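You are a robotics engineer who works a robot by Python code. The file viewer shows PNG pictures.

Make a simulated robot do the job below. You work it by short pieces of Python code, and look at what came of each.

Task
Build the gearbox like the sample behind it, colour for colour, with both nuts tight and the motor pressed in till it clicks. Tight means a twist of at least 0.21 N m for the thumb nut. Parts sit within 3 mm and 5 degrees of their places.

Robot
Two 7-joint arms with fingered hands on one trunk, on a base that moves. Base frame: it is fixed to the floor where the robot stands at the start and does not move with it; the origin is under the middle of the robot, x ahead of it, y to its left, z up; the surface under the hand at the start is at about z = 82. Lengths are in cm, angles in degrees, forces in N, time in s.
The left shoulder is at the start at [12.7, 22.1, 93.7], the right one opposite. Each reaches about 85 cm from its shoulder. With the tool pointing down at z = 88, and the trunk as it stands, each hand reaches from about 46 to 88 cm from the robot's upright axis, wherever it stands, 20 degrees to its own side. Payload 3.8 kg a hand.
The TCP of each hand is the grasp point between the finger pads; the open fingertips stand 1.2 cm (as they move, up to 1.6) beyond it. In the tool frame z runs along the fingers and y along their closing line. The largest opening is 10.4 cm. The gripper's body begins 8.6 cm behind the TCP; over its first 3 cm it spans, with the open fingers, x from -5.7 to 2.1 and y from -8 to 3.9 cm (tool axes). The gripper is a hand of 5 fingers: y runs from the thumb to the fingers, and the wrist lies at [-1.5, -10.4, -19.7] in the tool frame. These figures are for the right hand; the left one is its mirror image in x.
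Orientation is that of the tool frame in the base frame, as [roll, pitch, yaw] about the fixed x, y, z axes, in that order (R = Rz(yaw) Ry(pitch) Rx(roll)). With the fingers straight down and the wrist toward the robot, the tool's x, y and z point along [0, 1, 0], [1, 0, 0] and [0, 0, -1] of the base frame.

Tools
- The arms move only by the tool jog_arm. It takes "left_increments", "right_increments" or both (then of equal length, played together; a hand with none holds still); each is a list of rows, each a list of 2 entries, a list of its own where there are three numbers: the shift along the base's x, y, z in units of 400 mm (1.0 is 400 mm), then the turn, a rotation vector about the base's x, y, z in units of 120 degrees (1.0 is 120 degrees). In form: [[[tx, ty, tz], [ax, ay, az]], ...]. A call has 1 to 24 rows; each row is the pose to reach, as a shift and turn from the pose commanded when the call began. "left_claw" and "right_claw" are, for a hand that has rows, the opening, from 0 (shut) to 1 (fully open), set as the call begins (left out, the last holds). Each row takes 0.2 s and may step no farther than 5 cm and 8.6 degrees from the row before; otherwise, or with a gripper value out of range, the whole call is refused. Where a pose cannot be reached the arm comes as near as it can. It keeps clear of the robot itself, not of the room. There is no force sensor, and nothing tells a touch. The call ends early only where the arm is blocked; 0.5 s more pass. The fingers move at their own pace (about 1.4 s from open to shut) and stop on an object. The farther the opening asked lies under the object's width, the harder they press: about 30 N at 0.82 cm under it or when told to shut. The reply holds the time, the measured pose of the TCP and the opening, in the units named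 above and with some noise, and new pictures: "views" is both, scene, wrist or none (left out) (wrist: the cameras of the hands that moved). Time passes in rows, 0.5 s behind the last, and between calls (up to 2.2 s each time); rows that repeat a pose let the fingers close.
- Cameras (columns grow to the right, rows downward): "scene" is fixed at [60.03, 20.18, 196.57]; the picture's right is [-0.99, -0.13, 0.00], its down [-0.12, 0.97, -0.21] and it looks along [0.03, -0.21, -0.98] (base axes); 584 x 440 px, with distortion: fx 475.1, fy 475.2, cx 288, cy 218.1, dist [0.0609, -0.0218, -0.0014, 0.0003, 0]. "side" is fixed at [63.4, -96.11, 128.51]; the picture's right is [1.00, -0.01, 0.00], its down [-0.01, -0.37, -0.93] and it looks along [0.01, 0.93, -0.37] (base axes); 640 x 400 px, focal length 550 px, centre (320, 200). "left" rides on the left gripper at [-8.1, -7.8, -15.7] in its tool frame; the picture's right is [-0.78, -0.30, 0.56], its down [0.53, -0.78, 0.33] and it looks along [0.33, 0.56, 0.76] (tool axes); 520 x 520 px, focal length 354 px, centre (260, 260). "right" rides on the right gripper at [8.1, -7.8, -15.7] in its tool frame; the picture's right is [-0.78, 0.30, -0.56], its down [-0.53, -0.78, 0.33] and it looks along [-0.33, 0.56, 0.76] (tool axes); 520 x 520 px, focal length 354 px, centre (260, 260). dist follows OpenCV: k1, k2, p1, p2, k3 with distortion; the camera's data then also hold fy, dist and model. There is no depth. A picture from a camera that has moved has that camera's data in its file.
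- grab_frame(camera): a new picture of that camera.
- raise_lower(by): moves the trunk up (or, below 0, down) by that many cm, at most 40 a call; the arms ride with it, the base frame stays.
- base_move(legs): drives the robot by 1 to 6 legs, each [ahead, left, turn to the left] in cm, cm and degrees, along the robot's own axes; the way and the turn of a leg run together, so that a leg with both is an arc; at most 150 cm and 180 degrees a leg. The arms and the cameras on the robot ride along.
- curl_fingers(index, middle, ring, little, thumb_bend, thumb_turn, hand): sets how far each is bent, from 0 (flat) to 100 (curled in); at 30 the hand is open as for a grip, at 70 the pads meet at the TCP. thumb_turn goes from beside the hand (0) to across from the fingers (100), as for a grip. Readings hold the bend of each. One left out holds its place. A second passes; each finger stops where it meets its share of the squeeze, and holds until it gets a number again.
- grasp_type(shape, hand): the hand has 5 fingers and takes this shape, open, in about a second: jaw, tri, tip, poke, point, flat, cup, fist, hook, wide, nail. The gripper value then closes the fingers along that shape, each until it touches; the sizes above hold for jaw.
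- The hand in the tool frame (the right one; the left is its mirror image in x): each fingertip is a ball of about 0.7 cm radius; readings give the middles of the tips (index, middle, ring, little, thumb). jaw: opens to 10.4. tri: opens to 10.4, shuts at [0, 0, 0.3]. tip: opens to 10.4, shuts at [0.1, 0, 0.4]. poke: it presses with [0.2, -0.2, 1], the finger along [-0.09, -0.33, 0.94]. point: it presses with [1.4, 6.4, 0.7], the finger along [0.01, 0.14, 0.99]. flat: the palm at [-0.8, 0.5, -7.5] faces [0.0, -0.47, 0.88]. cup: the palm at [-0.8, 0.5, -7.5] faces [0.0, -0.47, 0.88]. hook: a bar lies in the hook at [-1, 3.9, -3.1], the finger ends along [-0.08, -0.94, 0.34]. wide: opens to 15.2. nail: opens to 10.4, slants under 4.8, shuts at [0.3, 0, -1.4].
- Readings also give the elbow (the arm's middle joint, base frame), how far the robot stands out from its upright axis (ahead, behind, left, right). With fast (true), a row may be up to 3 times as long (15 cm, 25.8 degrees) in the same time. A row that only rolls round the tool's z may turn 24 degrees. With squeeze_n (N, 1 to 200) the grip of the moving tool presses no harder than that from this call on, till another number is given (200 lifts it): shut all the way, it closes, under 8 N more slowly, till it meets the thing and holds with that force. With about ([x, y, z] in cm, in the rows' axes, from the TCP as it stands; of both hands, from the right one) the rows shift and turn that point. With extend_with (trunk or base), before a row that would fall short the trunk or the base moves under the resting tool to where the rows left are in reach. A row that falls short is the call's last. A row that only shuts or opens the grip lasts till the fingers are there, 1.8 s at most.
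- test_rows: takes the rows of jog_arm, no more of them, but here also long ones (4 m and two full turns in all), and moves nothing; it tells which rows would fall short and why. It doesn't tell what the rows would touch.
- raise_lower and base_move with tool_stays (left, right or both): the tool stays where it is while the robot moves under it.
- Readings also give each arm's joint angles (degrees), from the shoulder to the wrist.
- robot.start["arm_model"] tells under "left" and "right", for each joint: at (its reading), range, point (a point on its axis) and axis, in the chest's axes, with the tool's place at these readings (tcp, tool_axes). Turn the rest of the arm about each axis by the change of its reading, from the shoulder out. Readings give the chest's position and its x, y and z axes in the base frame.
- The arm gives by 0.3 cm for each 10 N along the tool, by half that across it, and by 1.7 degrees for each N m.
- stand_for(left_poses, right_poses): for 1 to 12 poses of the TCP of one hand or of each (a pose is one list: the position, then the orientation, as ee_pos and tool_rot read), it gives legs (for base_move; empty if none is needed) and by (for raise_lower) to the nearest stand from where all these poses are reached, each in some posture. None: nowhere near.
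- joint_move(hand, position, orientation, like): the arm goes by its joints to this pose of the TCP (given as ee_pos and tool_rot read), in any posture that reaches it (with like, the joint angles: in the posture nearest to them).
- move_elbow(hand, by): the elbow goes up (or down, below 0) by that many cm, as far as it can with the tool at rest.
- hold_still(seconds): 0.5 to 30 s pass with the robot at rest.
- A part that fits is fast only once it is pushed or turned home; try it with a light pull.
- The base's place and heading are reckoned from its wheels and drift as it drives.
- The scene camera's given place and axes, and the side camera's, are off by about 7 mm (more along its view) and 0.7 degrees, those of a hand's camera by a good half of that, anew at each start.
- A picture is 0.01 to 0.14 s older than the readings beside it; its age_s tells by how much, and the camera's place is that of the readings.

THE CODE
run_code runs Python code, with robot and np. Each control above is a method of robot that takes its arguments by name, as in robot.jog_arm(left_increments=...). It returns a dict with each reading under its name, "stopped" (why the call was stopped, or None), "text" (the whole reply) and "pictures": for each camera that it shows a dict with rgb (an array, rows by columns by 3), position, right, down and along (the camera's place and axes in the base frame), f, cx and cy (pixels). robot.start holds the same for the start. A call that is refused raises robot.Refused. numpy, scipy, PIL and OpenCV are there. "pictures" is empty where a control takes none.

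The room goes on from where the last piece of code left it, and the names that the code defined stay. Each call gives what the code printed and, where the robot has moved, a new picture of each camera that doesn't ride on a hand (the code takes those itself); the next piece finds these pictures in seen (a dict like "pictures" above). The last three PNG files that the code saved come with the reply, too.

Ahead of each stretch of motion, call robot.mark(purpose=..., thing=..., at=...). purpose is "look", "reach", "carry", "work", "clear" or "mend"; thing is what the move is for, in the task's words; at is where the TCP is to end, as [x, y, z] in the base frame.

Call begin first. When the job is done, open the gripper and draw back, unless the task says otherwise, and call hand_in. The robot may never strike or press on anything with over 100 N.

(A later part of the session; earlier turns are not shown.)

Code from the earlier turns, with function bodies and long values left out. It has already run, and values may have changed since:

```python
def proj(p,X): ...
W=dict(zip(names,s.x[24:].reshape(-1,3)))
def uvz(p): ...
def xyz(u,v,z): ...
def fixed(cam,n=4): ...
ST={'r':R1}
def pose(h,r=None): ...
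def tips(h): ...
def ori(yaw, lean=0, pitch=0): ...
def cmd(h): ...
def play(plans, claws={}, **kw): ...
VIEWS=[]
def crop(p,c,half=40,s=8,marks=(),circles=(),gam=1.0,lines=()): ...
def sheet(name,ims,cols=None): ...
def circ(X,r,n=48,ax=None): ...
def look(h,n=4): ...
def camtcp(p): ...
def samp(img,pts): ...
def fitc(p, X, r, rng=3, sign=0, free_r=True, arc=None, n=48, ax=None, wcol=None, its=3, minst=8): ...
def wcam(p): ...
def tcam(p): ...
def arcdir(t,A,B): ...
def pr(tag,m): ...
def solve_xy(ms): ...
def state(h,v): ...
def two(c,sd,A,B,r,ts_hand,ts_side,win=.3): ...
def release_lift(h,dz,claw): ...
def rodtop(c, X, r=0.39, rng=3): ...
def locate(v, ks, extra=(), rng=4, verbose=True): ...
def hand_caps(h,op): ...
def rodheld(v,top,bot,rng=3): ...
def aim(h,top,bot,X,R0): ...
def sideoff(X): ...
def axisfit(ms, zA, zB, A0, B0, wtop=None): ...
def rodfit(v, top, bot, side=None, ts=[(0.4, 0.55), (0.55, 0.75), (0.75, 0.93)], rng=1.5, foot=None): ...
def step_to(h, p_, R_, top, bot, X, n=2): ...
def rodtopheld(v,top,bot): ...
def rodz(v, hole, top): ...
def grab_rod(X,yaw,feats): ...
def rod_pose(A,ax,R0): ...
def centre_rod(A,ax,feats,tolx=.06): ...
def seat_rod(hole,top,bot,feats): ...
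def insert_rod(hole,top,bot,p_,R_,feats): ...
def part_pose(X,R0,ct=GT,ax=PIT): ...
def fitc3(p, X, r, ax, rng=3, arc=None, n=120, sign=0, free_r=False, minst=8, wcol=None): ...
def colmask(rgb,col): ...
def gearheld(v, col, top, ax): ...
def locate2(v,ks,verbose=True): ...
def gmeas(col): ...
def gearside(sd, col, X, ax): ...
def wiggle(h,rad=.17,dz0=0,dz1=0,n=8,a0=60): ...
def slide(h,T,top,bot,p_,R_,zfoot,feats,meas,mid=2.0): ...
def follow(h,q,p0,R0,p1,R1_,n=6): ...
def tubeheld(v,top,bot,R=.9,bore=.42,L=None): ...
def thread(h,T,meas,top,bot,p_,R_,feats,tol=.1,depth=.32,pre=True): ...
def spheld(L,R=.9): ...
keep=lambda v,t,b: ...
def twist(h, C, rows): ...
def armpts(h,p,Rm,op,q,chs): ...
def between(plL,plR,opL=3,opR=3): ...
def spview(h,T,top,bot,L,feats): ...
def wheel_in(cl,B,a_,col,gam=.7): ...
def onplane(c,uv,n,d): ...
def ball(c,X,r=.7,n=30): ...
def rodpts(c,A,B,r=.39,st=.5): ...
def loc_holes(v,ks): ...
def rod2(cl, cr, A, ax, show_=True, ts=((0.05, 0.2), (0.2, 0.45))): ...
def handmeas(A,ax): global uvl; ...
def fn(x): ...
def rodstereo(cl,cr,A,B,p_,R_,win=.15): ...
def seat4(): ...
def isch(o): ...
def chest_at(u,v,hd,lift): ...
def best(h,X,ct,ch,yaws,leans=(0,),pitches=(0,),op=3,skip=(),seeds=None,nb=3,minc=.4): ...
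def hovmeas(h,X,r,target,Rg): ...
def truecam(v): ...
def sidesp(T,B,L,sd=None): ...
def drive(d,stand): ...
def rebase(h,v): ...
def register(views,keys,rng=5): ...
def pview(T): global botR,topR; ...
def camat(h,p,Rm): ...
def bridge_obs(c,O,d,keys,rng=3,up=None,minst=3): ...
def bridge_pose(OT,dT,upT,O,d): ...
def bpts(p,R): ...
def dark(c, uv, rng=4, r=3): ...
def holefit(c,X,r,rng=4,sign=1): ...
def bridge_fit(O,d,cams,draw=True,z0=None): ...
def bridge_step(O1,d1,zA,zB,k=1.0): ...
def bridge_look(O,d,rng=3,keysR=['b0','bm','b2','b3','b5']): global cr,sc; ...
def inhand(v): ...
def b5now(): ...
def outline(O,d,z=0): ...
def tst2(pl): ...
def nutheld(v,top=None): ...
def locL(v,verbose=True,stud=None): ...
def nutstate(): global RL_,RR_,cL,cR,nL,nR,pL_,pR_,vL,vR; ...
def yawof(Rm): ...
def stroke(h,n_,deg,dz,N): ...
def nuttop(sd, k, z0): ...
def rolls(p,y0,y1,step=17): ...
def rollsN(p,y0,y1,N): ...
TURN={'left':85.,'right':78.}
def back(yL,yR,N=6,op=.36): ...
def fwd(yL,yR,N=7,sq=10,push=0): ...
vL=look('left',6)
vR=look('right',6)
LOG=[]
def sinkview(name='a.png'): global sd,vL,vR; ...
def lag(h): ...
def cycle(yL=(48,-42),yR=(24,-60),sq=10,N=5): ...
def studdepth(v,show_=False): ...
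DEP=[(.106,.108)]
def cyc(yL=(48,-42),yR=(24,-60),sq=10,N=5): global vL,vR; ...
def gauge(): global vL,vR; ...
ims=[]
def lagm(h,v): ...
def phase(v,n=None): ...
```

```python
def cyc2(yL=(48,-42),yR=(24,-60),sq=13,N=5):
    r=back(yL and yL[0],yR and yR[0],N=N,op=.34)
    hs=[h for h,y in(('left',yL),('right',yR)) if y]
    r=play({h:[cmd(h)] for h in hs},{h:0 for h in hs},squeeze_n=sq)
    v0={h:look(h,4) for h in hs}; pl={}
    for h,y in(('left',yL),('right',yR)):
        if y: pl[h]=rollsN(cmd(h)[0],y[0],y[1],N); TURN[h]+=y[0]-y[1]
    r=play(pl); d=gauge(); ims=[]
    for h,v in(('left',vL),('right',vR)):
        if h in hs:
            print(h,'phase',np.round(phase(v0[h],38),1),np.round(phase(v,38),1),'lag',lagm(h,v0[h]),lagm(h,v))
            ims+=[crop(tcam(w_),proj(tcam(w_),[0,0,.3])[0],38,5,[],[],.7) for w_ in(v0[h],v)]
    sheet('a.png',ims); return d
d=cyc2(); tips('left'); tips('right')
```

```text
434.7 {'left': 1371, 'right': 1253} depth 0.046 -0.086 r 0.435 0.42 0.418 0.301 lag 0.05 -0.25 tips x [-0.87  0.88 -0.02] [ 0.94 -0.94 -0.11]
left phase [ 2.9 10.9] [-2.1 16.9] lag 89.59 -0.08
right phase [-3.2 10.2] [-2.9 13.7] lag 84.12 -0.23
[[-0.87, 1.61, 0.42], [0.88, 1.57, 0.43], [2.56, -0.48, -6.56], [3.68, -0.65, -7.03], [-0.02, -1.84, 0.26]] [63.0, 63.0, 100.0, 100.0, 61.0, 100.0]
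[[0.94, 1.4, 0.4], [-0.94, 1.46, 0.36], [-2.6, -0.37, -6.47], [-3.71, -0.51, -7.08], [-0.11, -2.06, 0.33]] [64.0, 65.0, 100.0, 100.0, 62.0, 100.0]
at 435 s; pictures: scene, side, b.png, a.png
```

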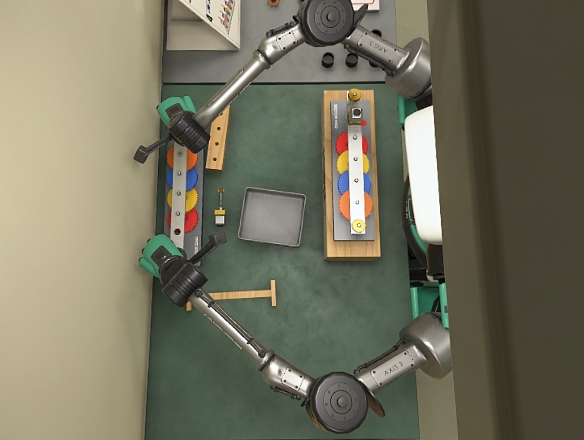

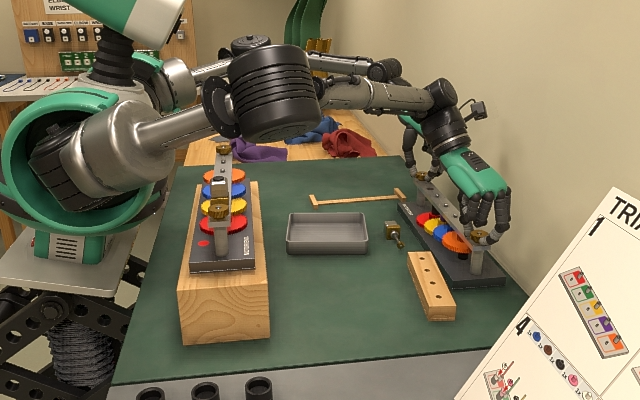

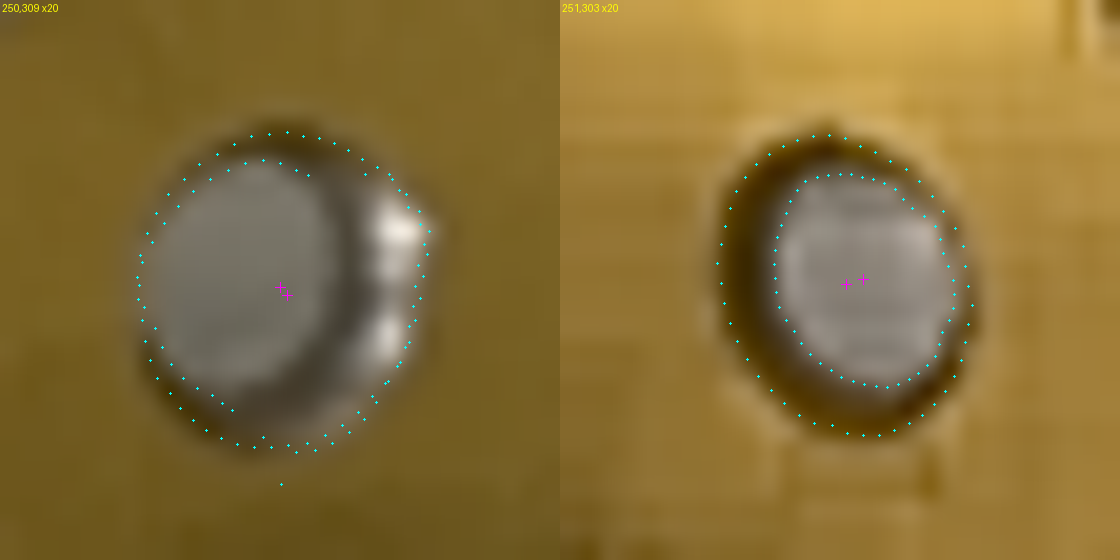

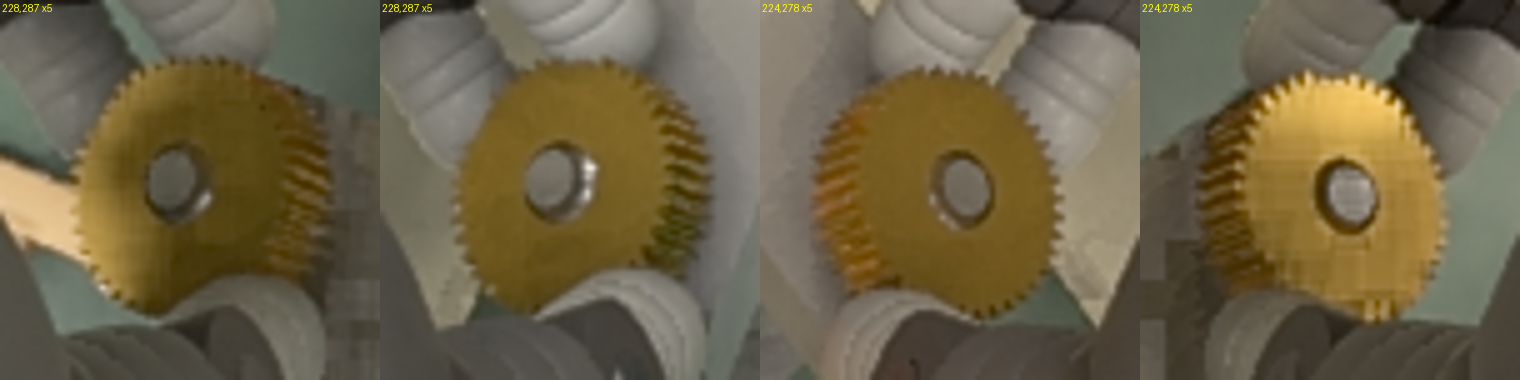

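```python
def studdepth(v,g=-.15):
    t=tcam(v); X0=np.array([0,0,.1]); rgb=t['rgb'].astype(float)
    t2=dict(t); t2['rgb']=np.repeat((rgb[...,0]-rgb[...,2])[...,None],3,2)*2
    fo=fitc(t2,X0,.42,rng=4,sign=1,ax=[0,0,1],minst=2,free_r=False)
    near=arcdir(t,fo['X'],fo['X']+[0,0,1])
    fo=fitc(t2,fo['X'],.42,rng=1.5,sign=1,ax=[0,0,1],minst=2,free_r=False,arc=(near,130))
    t3=dict(t); t3['rgb']=np.repeat(rgb[...,2:3],3,2)
    fs=fitc(t3,fo['X']+[0,0,g],.305,rng=1.2,sign=-1,ax=[0,0,1],minst=2,free_r=False,arc=(near,130))
    a=proj(t,fo['X'])[0]; b=proj(t,fo['X']+[0,0,1])[0]-a; d=float((fs['uv']-a)@b/(b@b))
    return round(d,3),round(fo['rms'],2),round(fs['rms'],2),np.round(fo['X'],2),crop(t,a,14,20,[a,fs['uv']],[fo['pts'],fs['pts']],.7)
vs=[v for v in VIEWS[-16:] if v['h']=='left']
ims=[]
for v in vs:
    o=studdepth(v); print(round(yawof(v['cmd'][1])),o[:4]); ims.append(o[4].resize((390,390)))
print('right'); 
for v in [v for v in VIEWS[-16:] if v['h']=='right']: print(round(yawof(v['cmd'][1])),studdepth(v,-.07)[:4])
sheet('a.png',ims,4)
sd=fixed('side',16)
sheet('b.png',[crop(sd,proj(sd,W['snutB'])[0]+[0,3],15,24,[],[],.7),crop(sd,proj(sd,W['studA'])[0]+[0,3],15,24,[],[],.7)])
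```

```text
-42 (-0.055, 0.16, 0.04, array([-0.11,  0.06,  0.1 ]))
-42 (-0.121, 0.04, 0.07, array([-0.01,  0.15,  0.1 ]))
-42 (-0.153, 0.03, 0.04, array([-0.09,  0.1 ,  0.1 ]))
-42 (-0.151, 0.03, 0.05, array([-0.09,  0.1 ,  0.1 ]))
-42 (-0.201, 0.04, 0.06, array([-0.04,  0.  ,  0.1 ]))
-42 (-0.204, 0.18, 0.06, array([-0.04,  0.  ,  0.1 ]))
48 (-0.205, 0.06, 0.09, array([0.02, 0.05, 0.1 ]))
-42 (-0.265, 0.2, 0.08, array([-0.01,  0.05,  0.1 ]))
right
-60 (-0.002, 0.07, 0.07, array([-0.14, -0.07,  0.1 ]))
-60 (-0.017, 0.07, 0.06, array([-0.16, -0.06,  0.1 ]))
-60 (-0.038, 0.05, 0.06, array([-0.16,  0.04,  0.1 ]))
-60 (-0.04, 0.05, 0.06, array([-0.16,  0.04,  0.1 ]))
-60 (-0.063, 0.04, 0.09, array([-0.14, -0.01,  0.1 ]))
-60 (-0.062, 0.04, 0.09, array([-0.14, -0.01,  0.1 ]))
24 (-0.151, 0.2, 0.07, array([ 0.01, -0.04,  0.1 ]))
-60 (-0.096, 0.02, 0.06, array([-0.09, -0.05,  0.1 ]))
at 435 s; pictures: a.png, b.png
```

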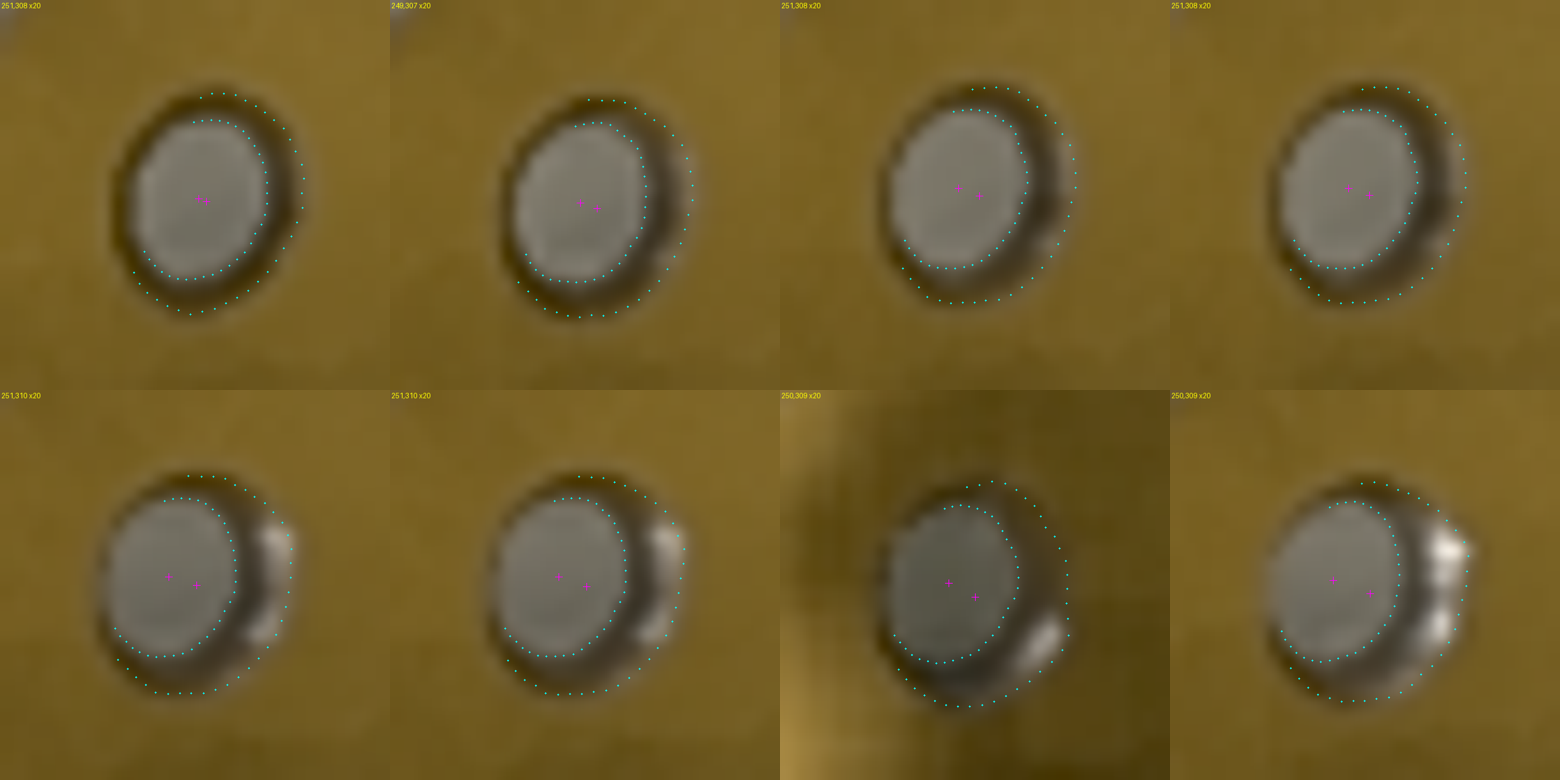

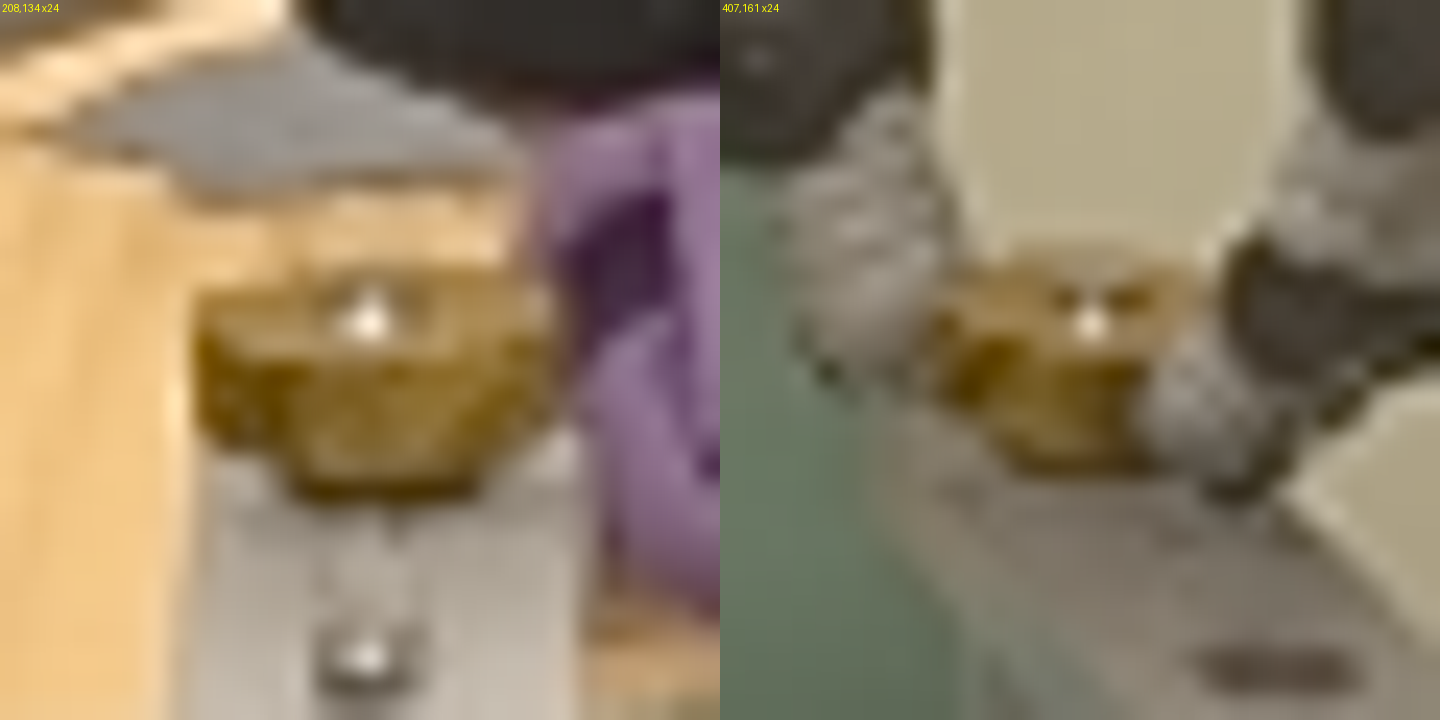

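```python
def gauge():
    global vL,vR
    r=ST['r']; vL=look('left',8); vR=look('right',8); a=studdepth(vL,-.22); b=studdepth(vR,-.12); DEP.append((a[0],b[0]))
    print(r['time_s'],{k:round(v) for k,v in TURN.items()},'depth',a[:3],b[:3],'lag',lag('left'),lag('right'),lagm('left',vL),lagm('right',vR),'tips x',np.array(r['left_fingertips'])[[0,1,4],0],np.array(r['right_fingertips'])[[0,1,4],0])
    sheet('b.png',[a[4],b[4]])
    return np.array(DEP[-2])-np.array(DEP[-1])
PA=xyz(86.80,-.56,90.97); PB=xyz(86.78,-29.78,91.0)
d=cyc2(); tips('left'); tips('right')
```

```text
440.9 {'left': 1461, 'right': 1337} depth (-0.306, 0.19, 0.1) (-0.144, 0.08, 0.06) lag -0.15 -0.15 -0.24 -0.14 tips x [-0.93  0.94 -0.1 ] [ 0.87 -0.91 -0.14]
left phase [-2.4 10.1] [-2.3 16.5] lag 89.81 -0.24
right phase [2.1 8.4] [ 1.1 10.1] lag 84.1 -0.14
[[-0.93, 1.59, 0.42], [0.94, 1.67, 0.36], [2.59, -0.55, -6.42], [3.75, -0.59, -6.91], [-0.1, -1.86, 0.37]] [63.0, 63.0, 100.0, 100.0, 61.0, 100.0]
[[0.87, 1.51, 0.42], [-0.91, 1.55, 0.3], [-2.6, -0.31, -6.46], [-3.72, -0.58, -7.04], [-0.14, -2.15, 0.29]] [64.0, 65.0, 100.0, 100.0, 62.0, 100.0]
at 441 s; pictures: scene, side, b.png, a.png
```

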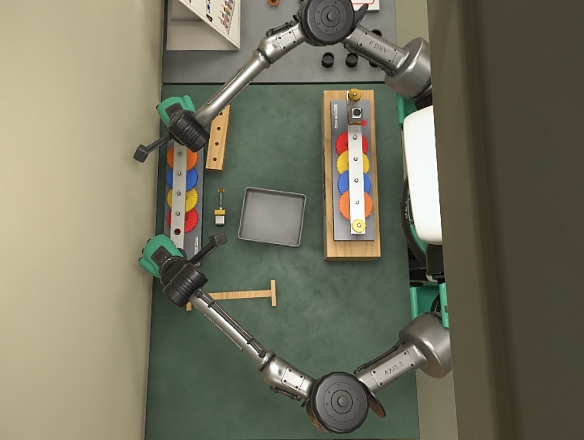

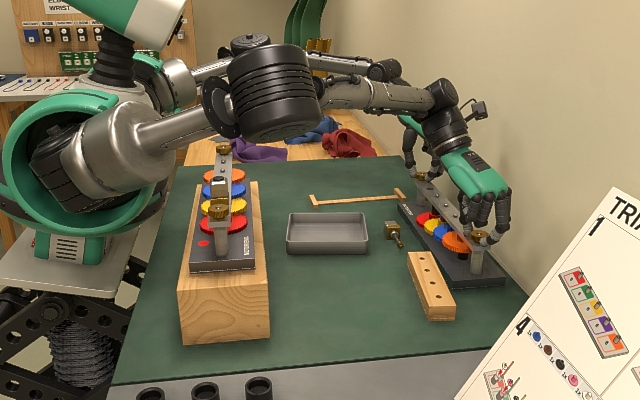

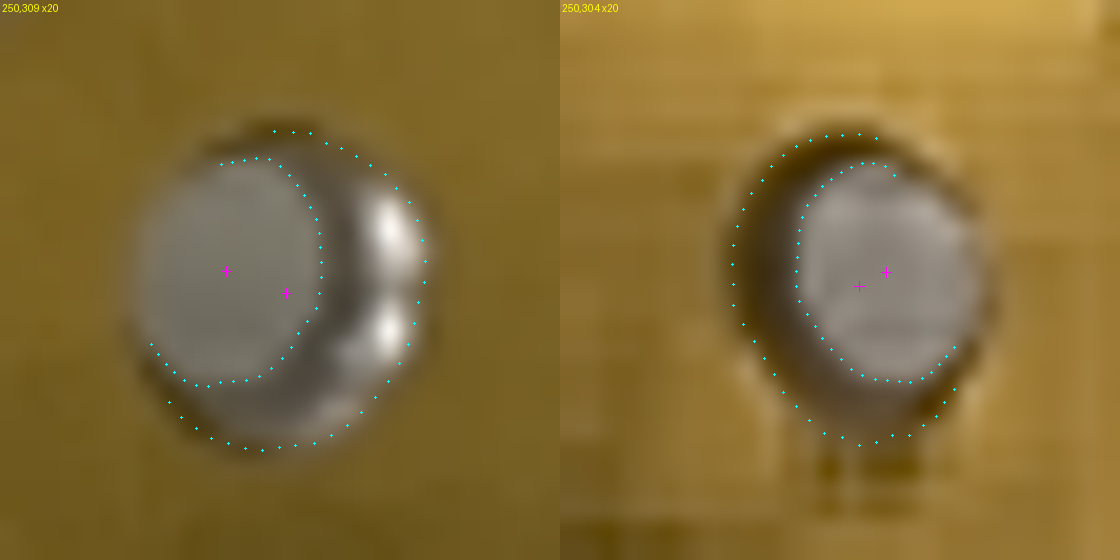

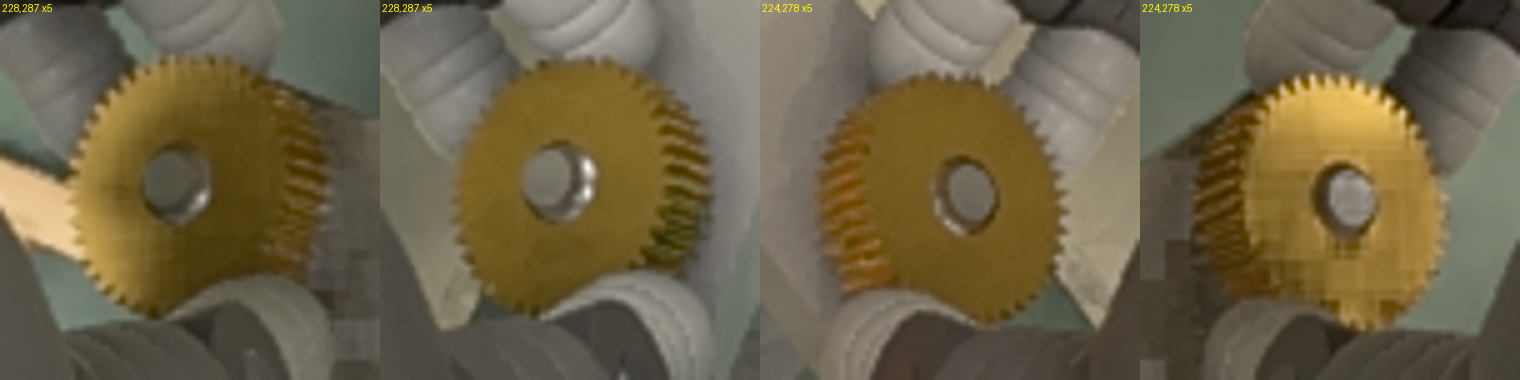

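```python
PA=xyz(86.80,-.56,90.95); PB=xyz(86.78,-29.78,90.97)
d=cyc2(yL=(52,-42.5),yR=(25,-60.5)); tips('left'); tips('right')
sd=fixed('side',16)
sheet('c.png',[crop(sd,proj(sd,W[k])[0]+[0,3],15,24,[proj(sd,W[k])[0]],[proj(sd,circ(W[k]*[1,1,0]+[0,0,89.47],.8,16))],.7) for k in('studA','studB')])
```

```text
447.5 {'left': 1556, 'right': 1422} depth (-0.321, 0.2, 0.08) (-0.182, 0.05, 0.12) lag 0.35 0.05 0.36 -0.16 tips x [-0.9   0.88 -0.27] [ 0.93 -0.78 -0.19]
left phase [ 2.1 11.6] [ 0.7 13.3] lag 94.5 0.36
right phase [ 4.4 11.7] [ 1.  13.1] lag 85.18 -0.16
[[-0.9, 1.68, 0.35], [0.88, 1.41, 0.41], [2.47, -0.4, -6.6], [3.71, -0.59, -7.09], [-0.27, -1.94, 0.34]] [63.0, 65.0, 100.0, 100.0, 61.0, 100.0]
[[0.93, 1.4, 0.32], [-0.78, 1.5, 0.44], [-2.54, -0.49, -6.57], [-3.77, -0.57, -6.99], [-0.19, -1.92, 0.31]] [64.0, 64.0, 100.0, 100.0, 62.0, 100.0]
at 447 s; pictures: scene, side, b.png, a.png, c.png
```

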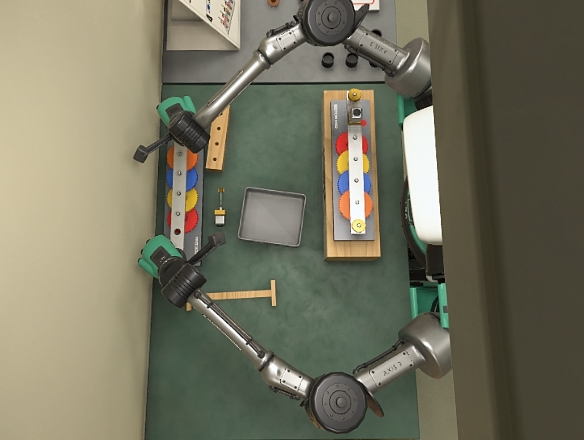

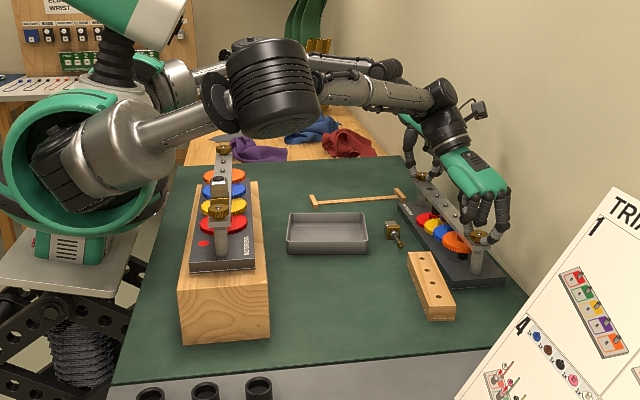

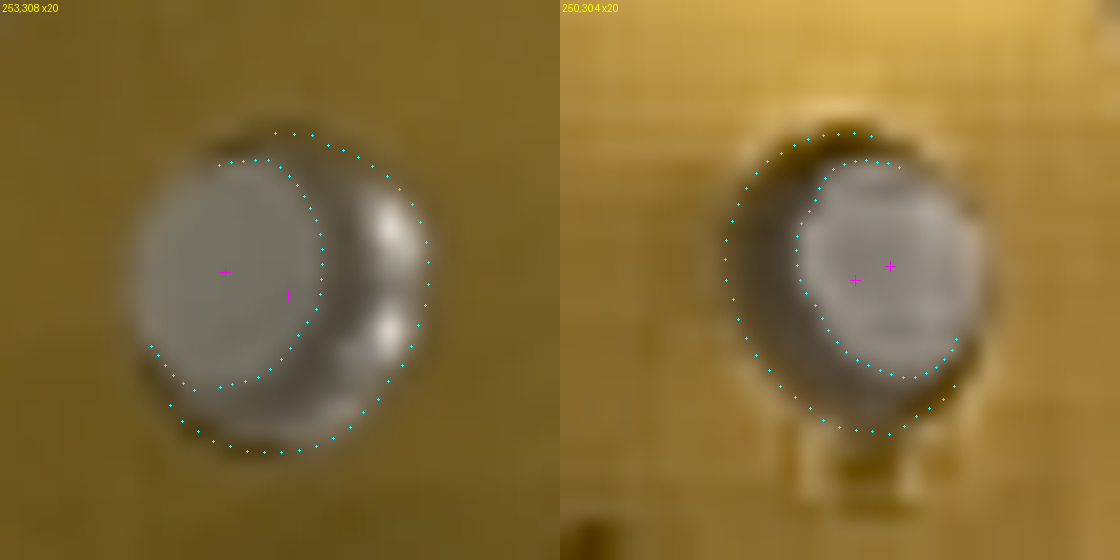

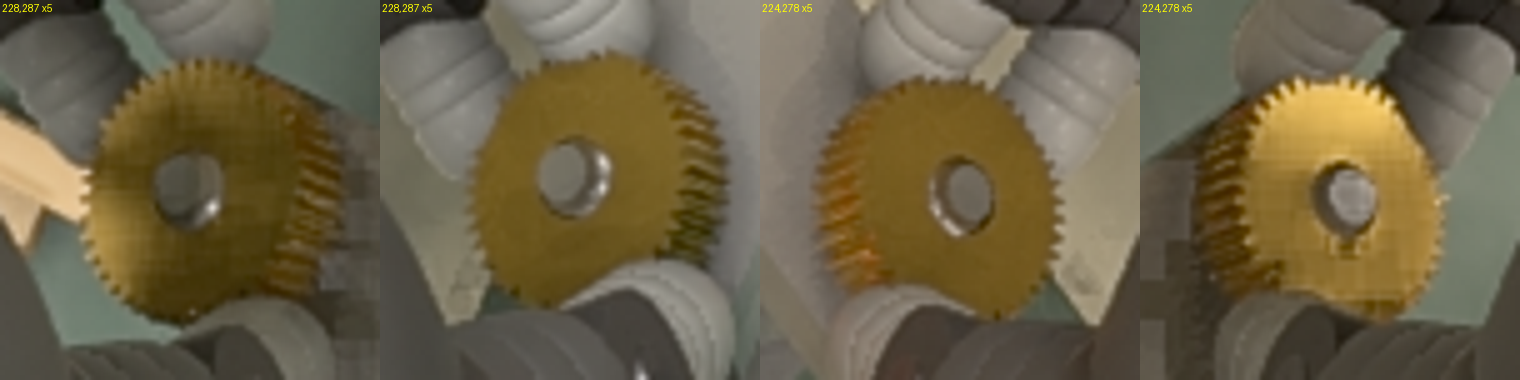

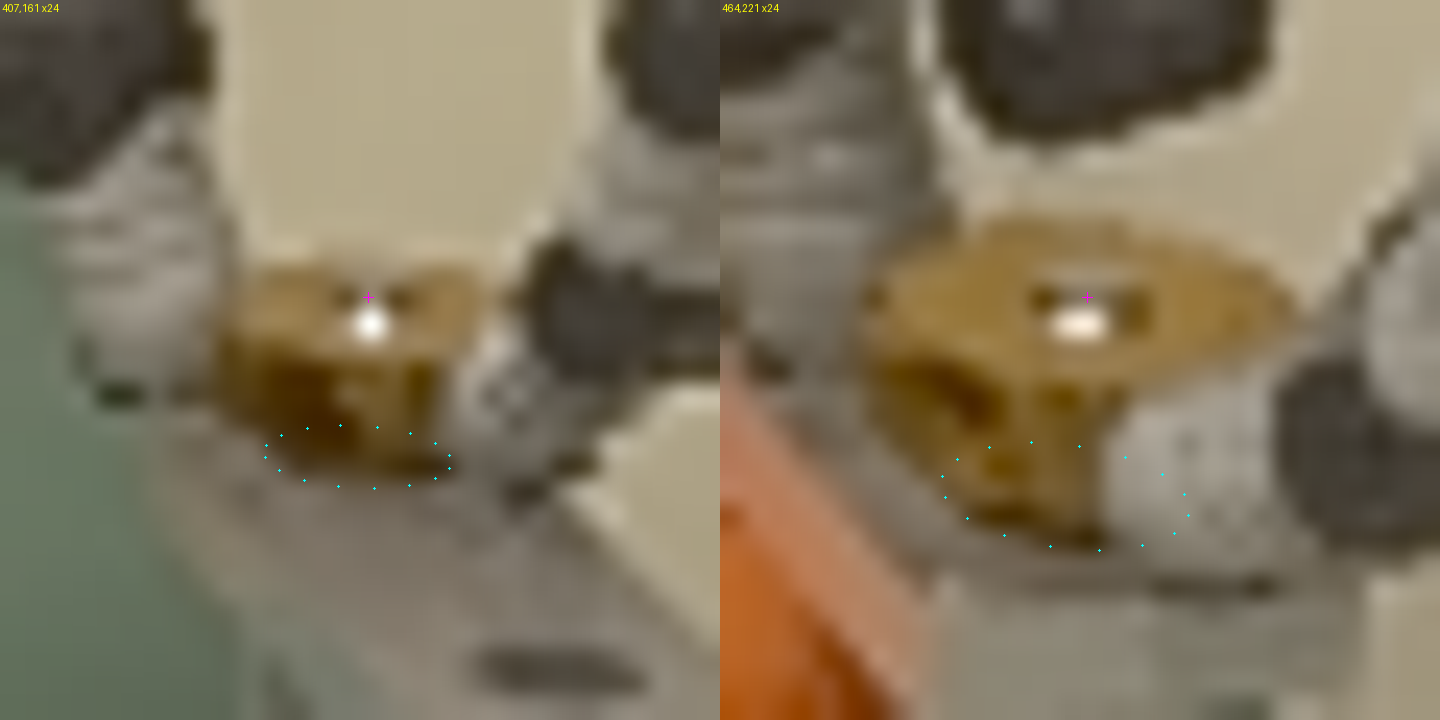

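```python
v0=look('left',6); ph0=phase(v0,38)
pL,RL=cmd('left'); p0,R0=cmd('right')
plR=[(p0,R0)]+rollsN(PB,-60.5,25,5)
plL=[(pL,RL)]*2+[(pL,ori(-42.5-k)) for k in (3,7,11,14)]
r=play({'left':plL,'right':plR},{'right':.34},squeeze_n=18); TURN['left']+=14
vL=look('left',10); print('left phase',ph0,phase(vL,38),'lag',lagm('left',v0),lagm('left',vL),lag('left'),studdepth(vL,-.25)[:3]); tips('left')
sheet('a.png',[crop(tcam(w_),proj(tcam(w_),[0,0,.3])[0],38,10,[],[],.7) for w_ in(v0,vL)])
```

```text
left phase (0.7906059894938983, 13.167998707060969) (-3.4796128213447814, 18.442052425382496) lag 14.36 -0.06 0.05 (-0.335, 0.05, 0.12)
[[-0.9, 1.68, 0.35], [0.91, 1.25, 0.44], [2.47, -0.4, -6.6], [3.71, -0.59, -7.09], [0.5, -1.56, 0.18]] [62.0, 66.0, 100.0, 100.0, 62.0, 100.0]
at 451 s; pictures: scene, side, a.png
```

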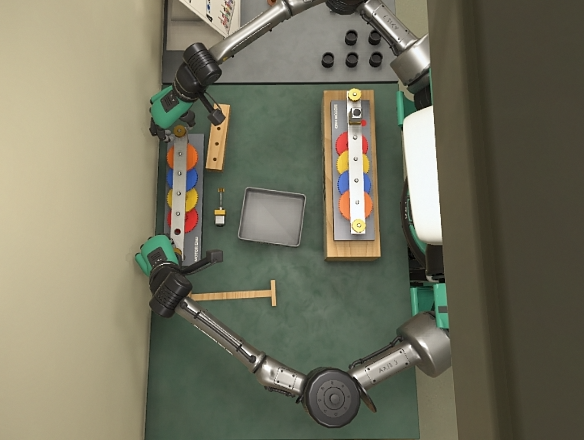

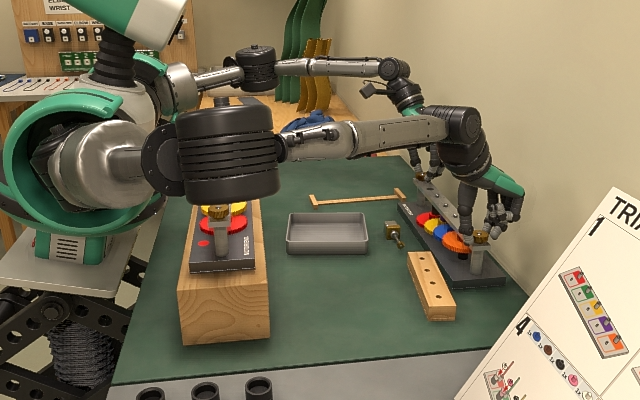

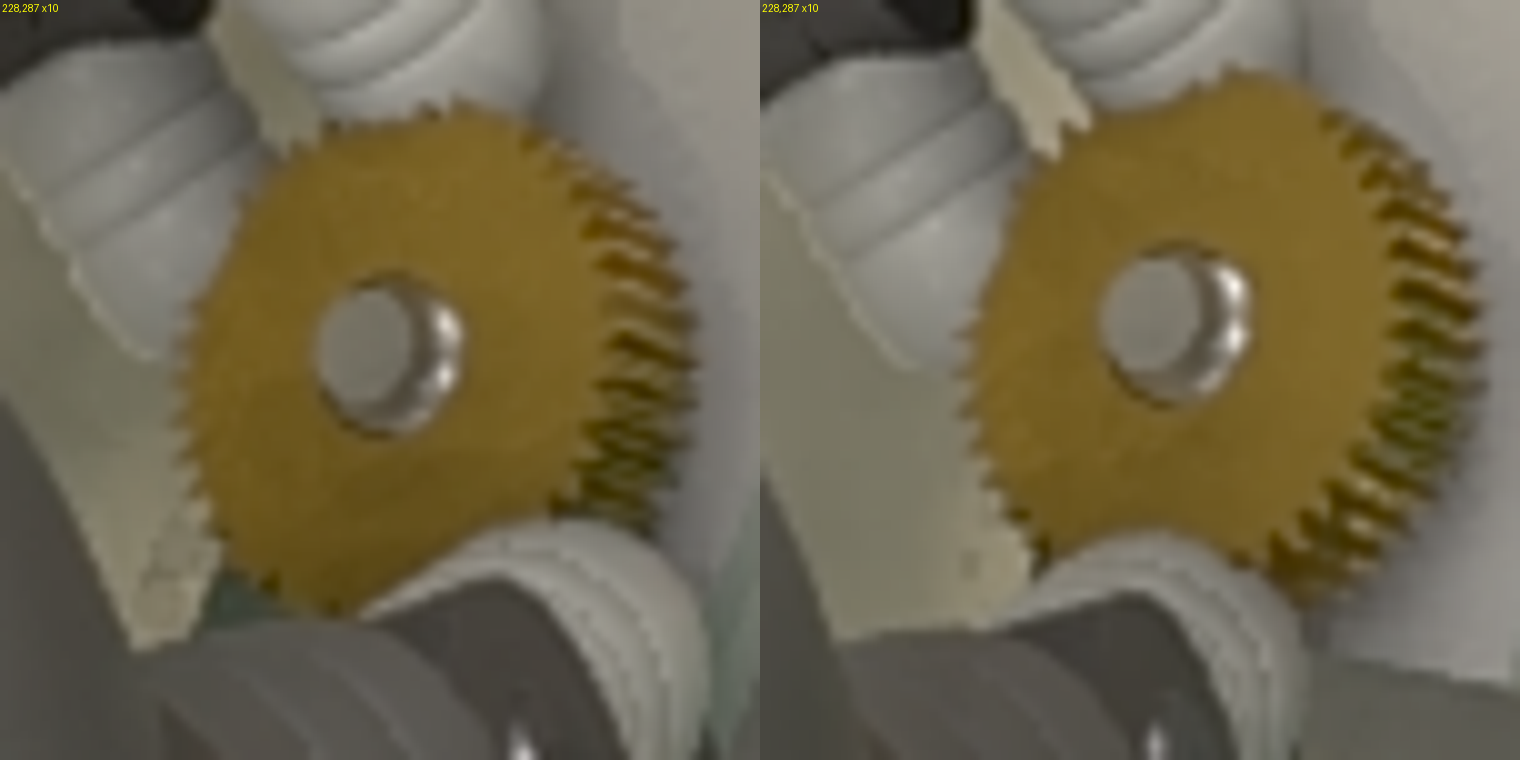

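```python
def gaugeR():
    global vR
    r=ST['r']; vR=look('right',8); b=studdepth(vR,-.2); DEP.append((DEP[-1][0],b[0]))
    print(r['time_s'],round(TURN['right']),'depth',b[:4],'lag',lag('right'),lagm('right',vR),'tips',np.array(r['right_fingertips'])[[0,1,4],:2].tolist())
    return b
PB=xyz(86.78,-29.78,90.94); ims=[]
r=fwd(None,-60.5,N=5,sq=14); b=gaugeR(); ims.append(b[4])
for i in range(3):
    if lagm('right',vR)>.15 or DEP[-2][1]-DEP[-1][1]<.008: break
    r=back(None,25,N=5,op=.34); r=fwd(None,-60.5,N=5,sq=14); b=gaugeR(); ims.append(b[4])
sheet('b.png',[i.resize((390,390)) for i in ims])
sheet('a.png',[crop(tcam(vR),proj(tcam(vR),[0,0,.3])[0],38,10,[],[],.7)])
```

```text
453.0 1508 depth (-0.23, 0.09, 0.08, array([-0.06, -0.03,  0.1 ])) lag -0.45 -0.32 tips [[0.92, 1.55], [-0.99, 1.58], [-0.13, -1.89]]
458.3 1594 depth (-0.242, 0.03, 0.12, array([-0.18, -0.04,  0.1 ])) lag 0.05 0.03 tips [[0.97, 1.36], [-0.88, 1.58], [-0.42, -1.91]]
463.4 1679 depth (-0.255, 0.08, 0.07, array([ 0.35, -0.19,  0.1 ])) lag 0.15 -0.09 tips [[0.9, 1.52], [-0.9, 1.1], [-0.79, -1.56]]
468.0 1764 depth (-0.27, 0.02, 0.09, array([ 0.39, -0.09,  0.1 ])) lag -0.35 -0.28 tips [[0.78, 1.63], [-1.06, 1.12], [-0.81, -1.5]]
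at 468 s; pictures: scene, side, b.png, a.png
```

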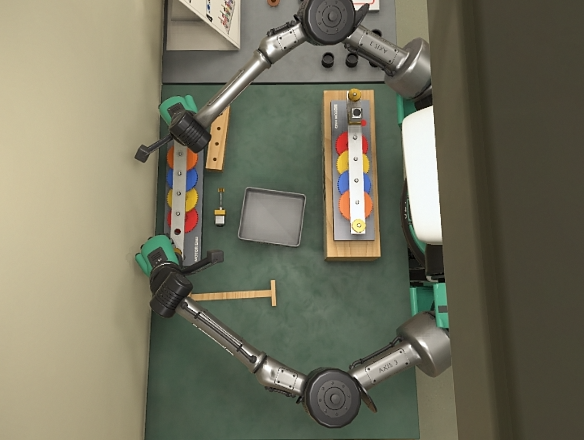

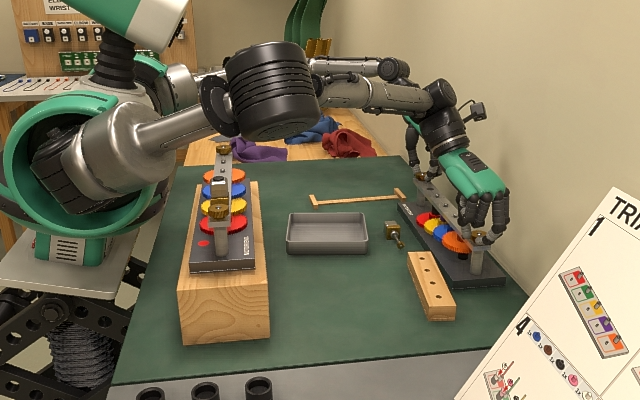

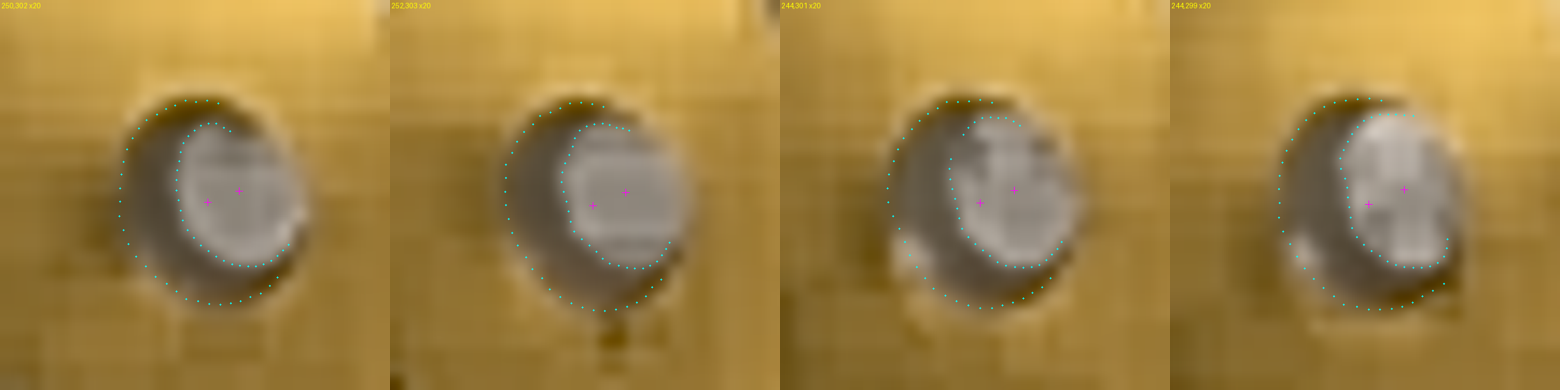

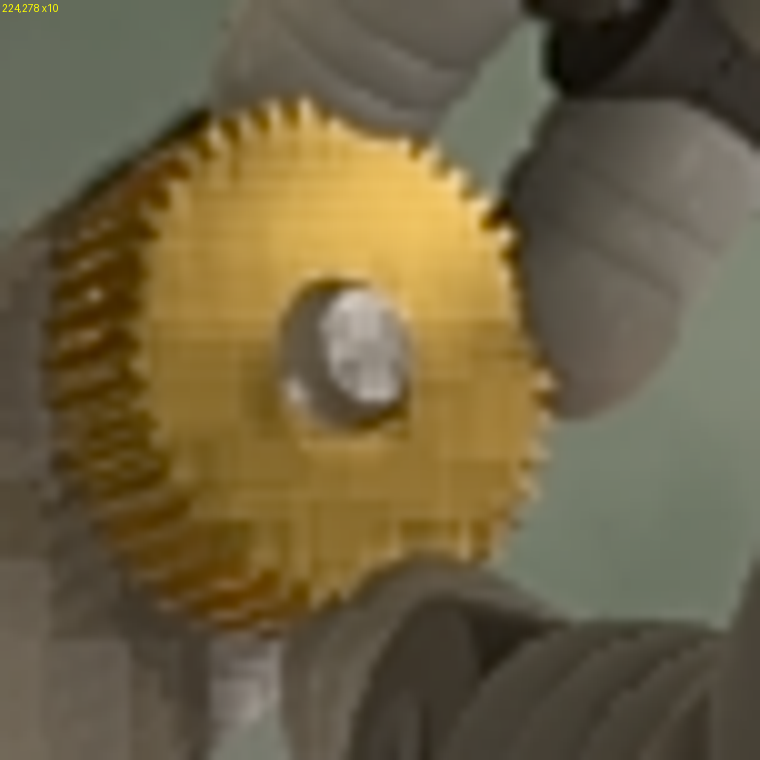

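```python
sd=fixed('side',12); sc=fixed('scene',12)
sd0=LOG[0][5]
P=proj(sd,W['studB'])[0]+[-10,15]
sheet('a.png',[crop(s_,P,55,7,[proj(s_,W['studB'])[0],proj(s_,W['t4'])[0],proj(s_,W['t3'])[0]],[],.7) for s_ in(sd0,sd)])
P=proj(sd,W['studA'])[0]+[0,15]
sheet('b.png',[crop(s_,P,35,11,[proj(s_,W['studA'])[0],proj(s_,W['mh'])[0]],[],.7) for s_ in(sd0,sd)])
print(uvz(camtcp(vR)[0]-cmd('right')[0]),uvz(pose('right')[0]-cmd('right')[0]),uvz(pose('left')[0]-cmd('left')[0]))
for k in('t1','t2','t3','t4'):
    f=rodtop(sc,W[k],rng=2); print(k,uvz(f['X']-W[k]),f['rms'])
f=fitc(sc,W['mh'],.75,rng=2,minst=3); print(uvz(f['X']-W['mh']))
sheet('c.png',[crop(sc,proj(sc,W['t2'])[0],(40,85),6,[proj(sc,W[k])[0] for k in('t1','t2','t3','t4','mh')],[],.8)])
```

```text
[-0.44 -0.6  -0.03] [-0.49 -0.55 -0.11] [ 0.43 -0.03 -0.02]
t1 [-0.92  0.62  0.  ] 0.32381629485873265
t2 [-0.02 -0.06  0.  ] 0.14186061079570753
t3 [-0.75 -0.15  0.  ] 0.3996060820897405
t4 [-0.01  0.03  0.  ] 0.32057723229619717
[-0.04  0.04  0.  ]
at 468 s; pictures: a.png, b.png, c.png
```

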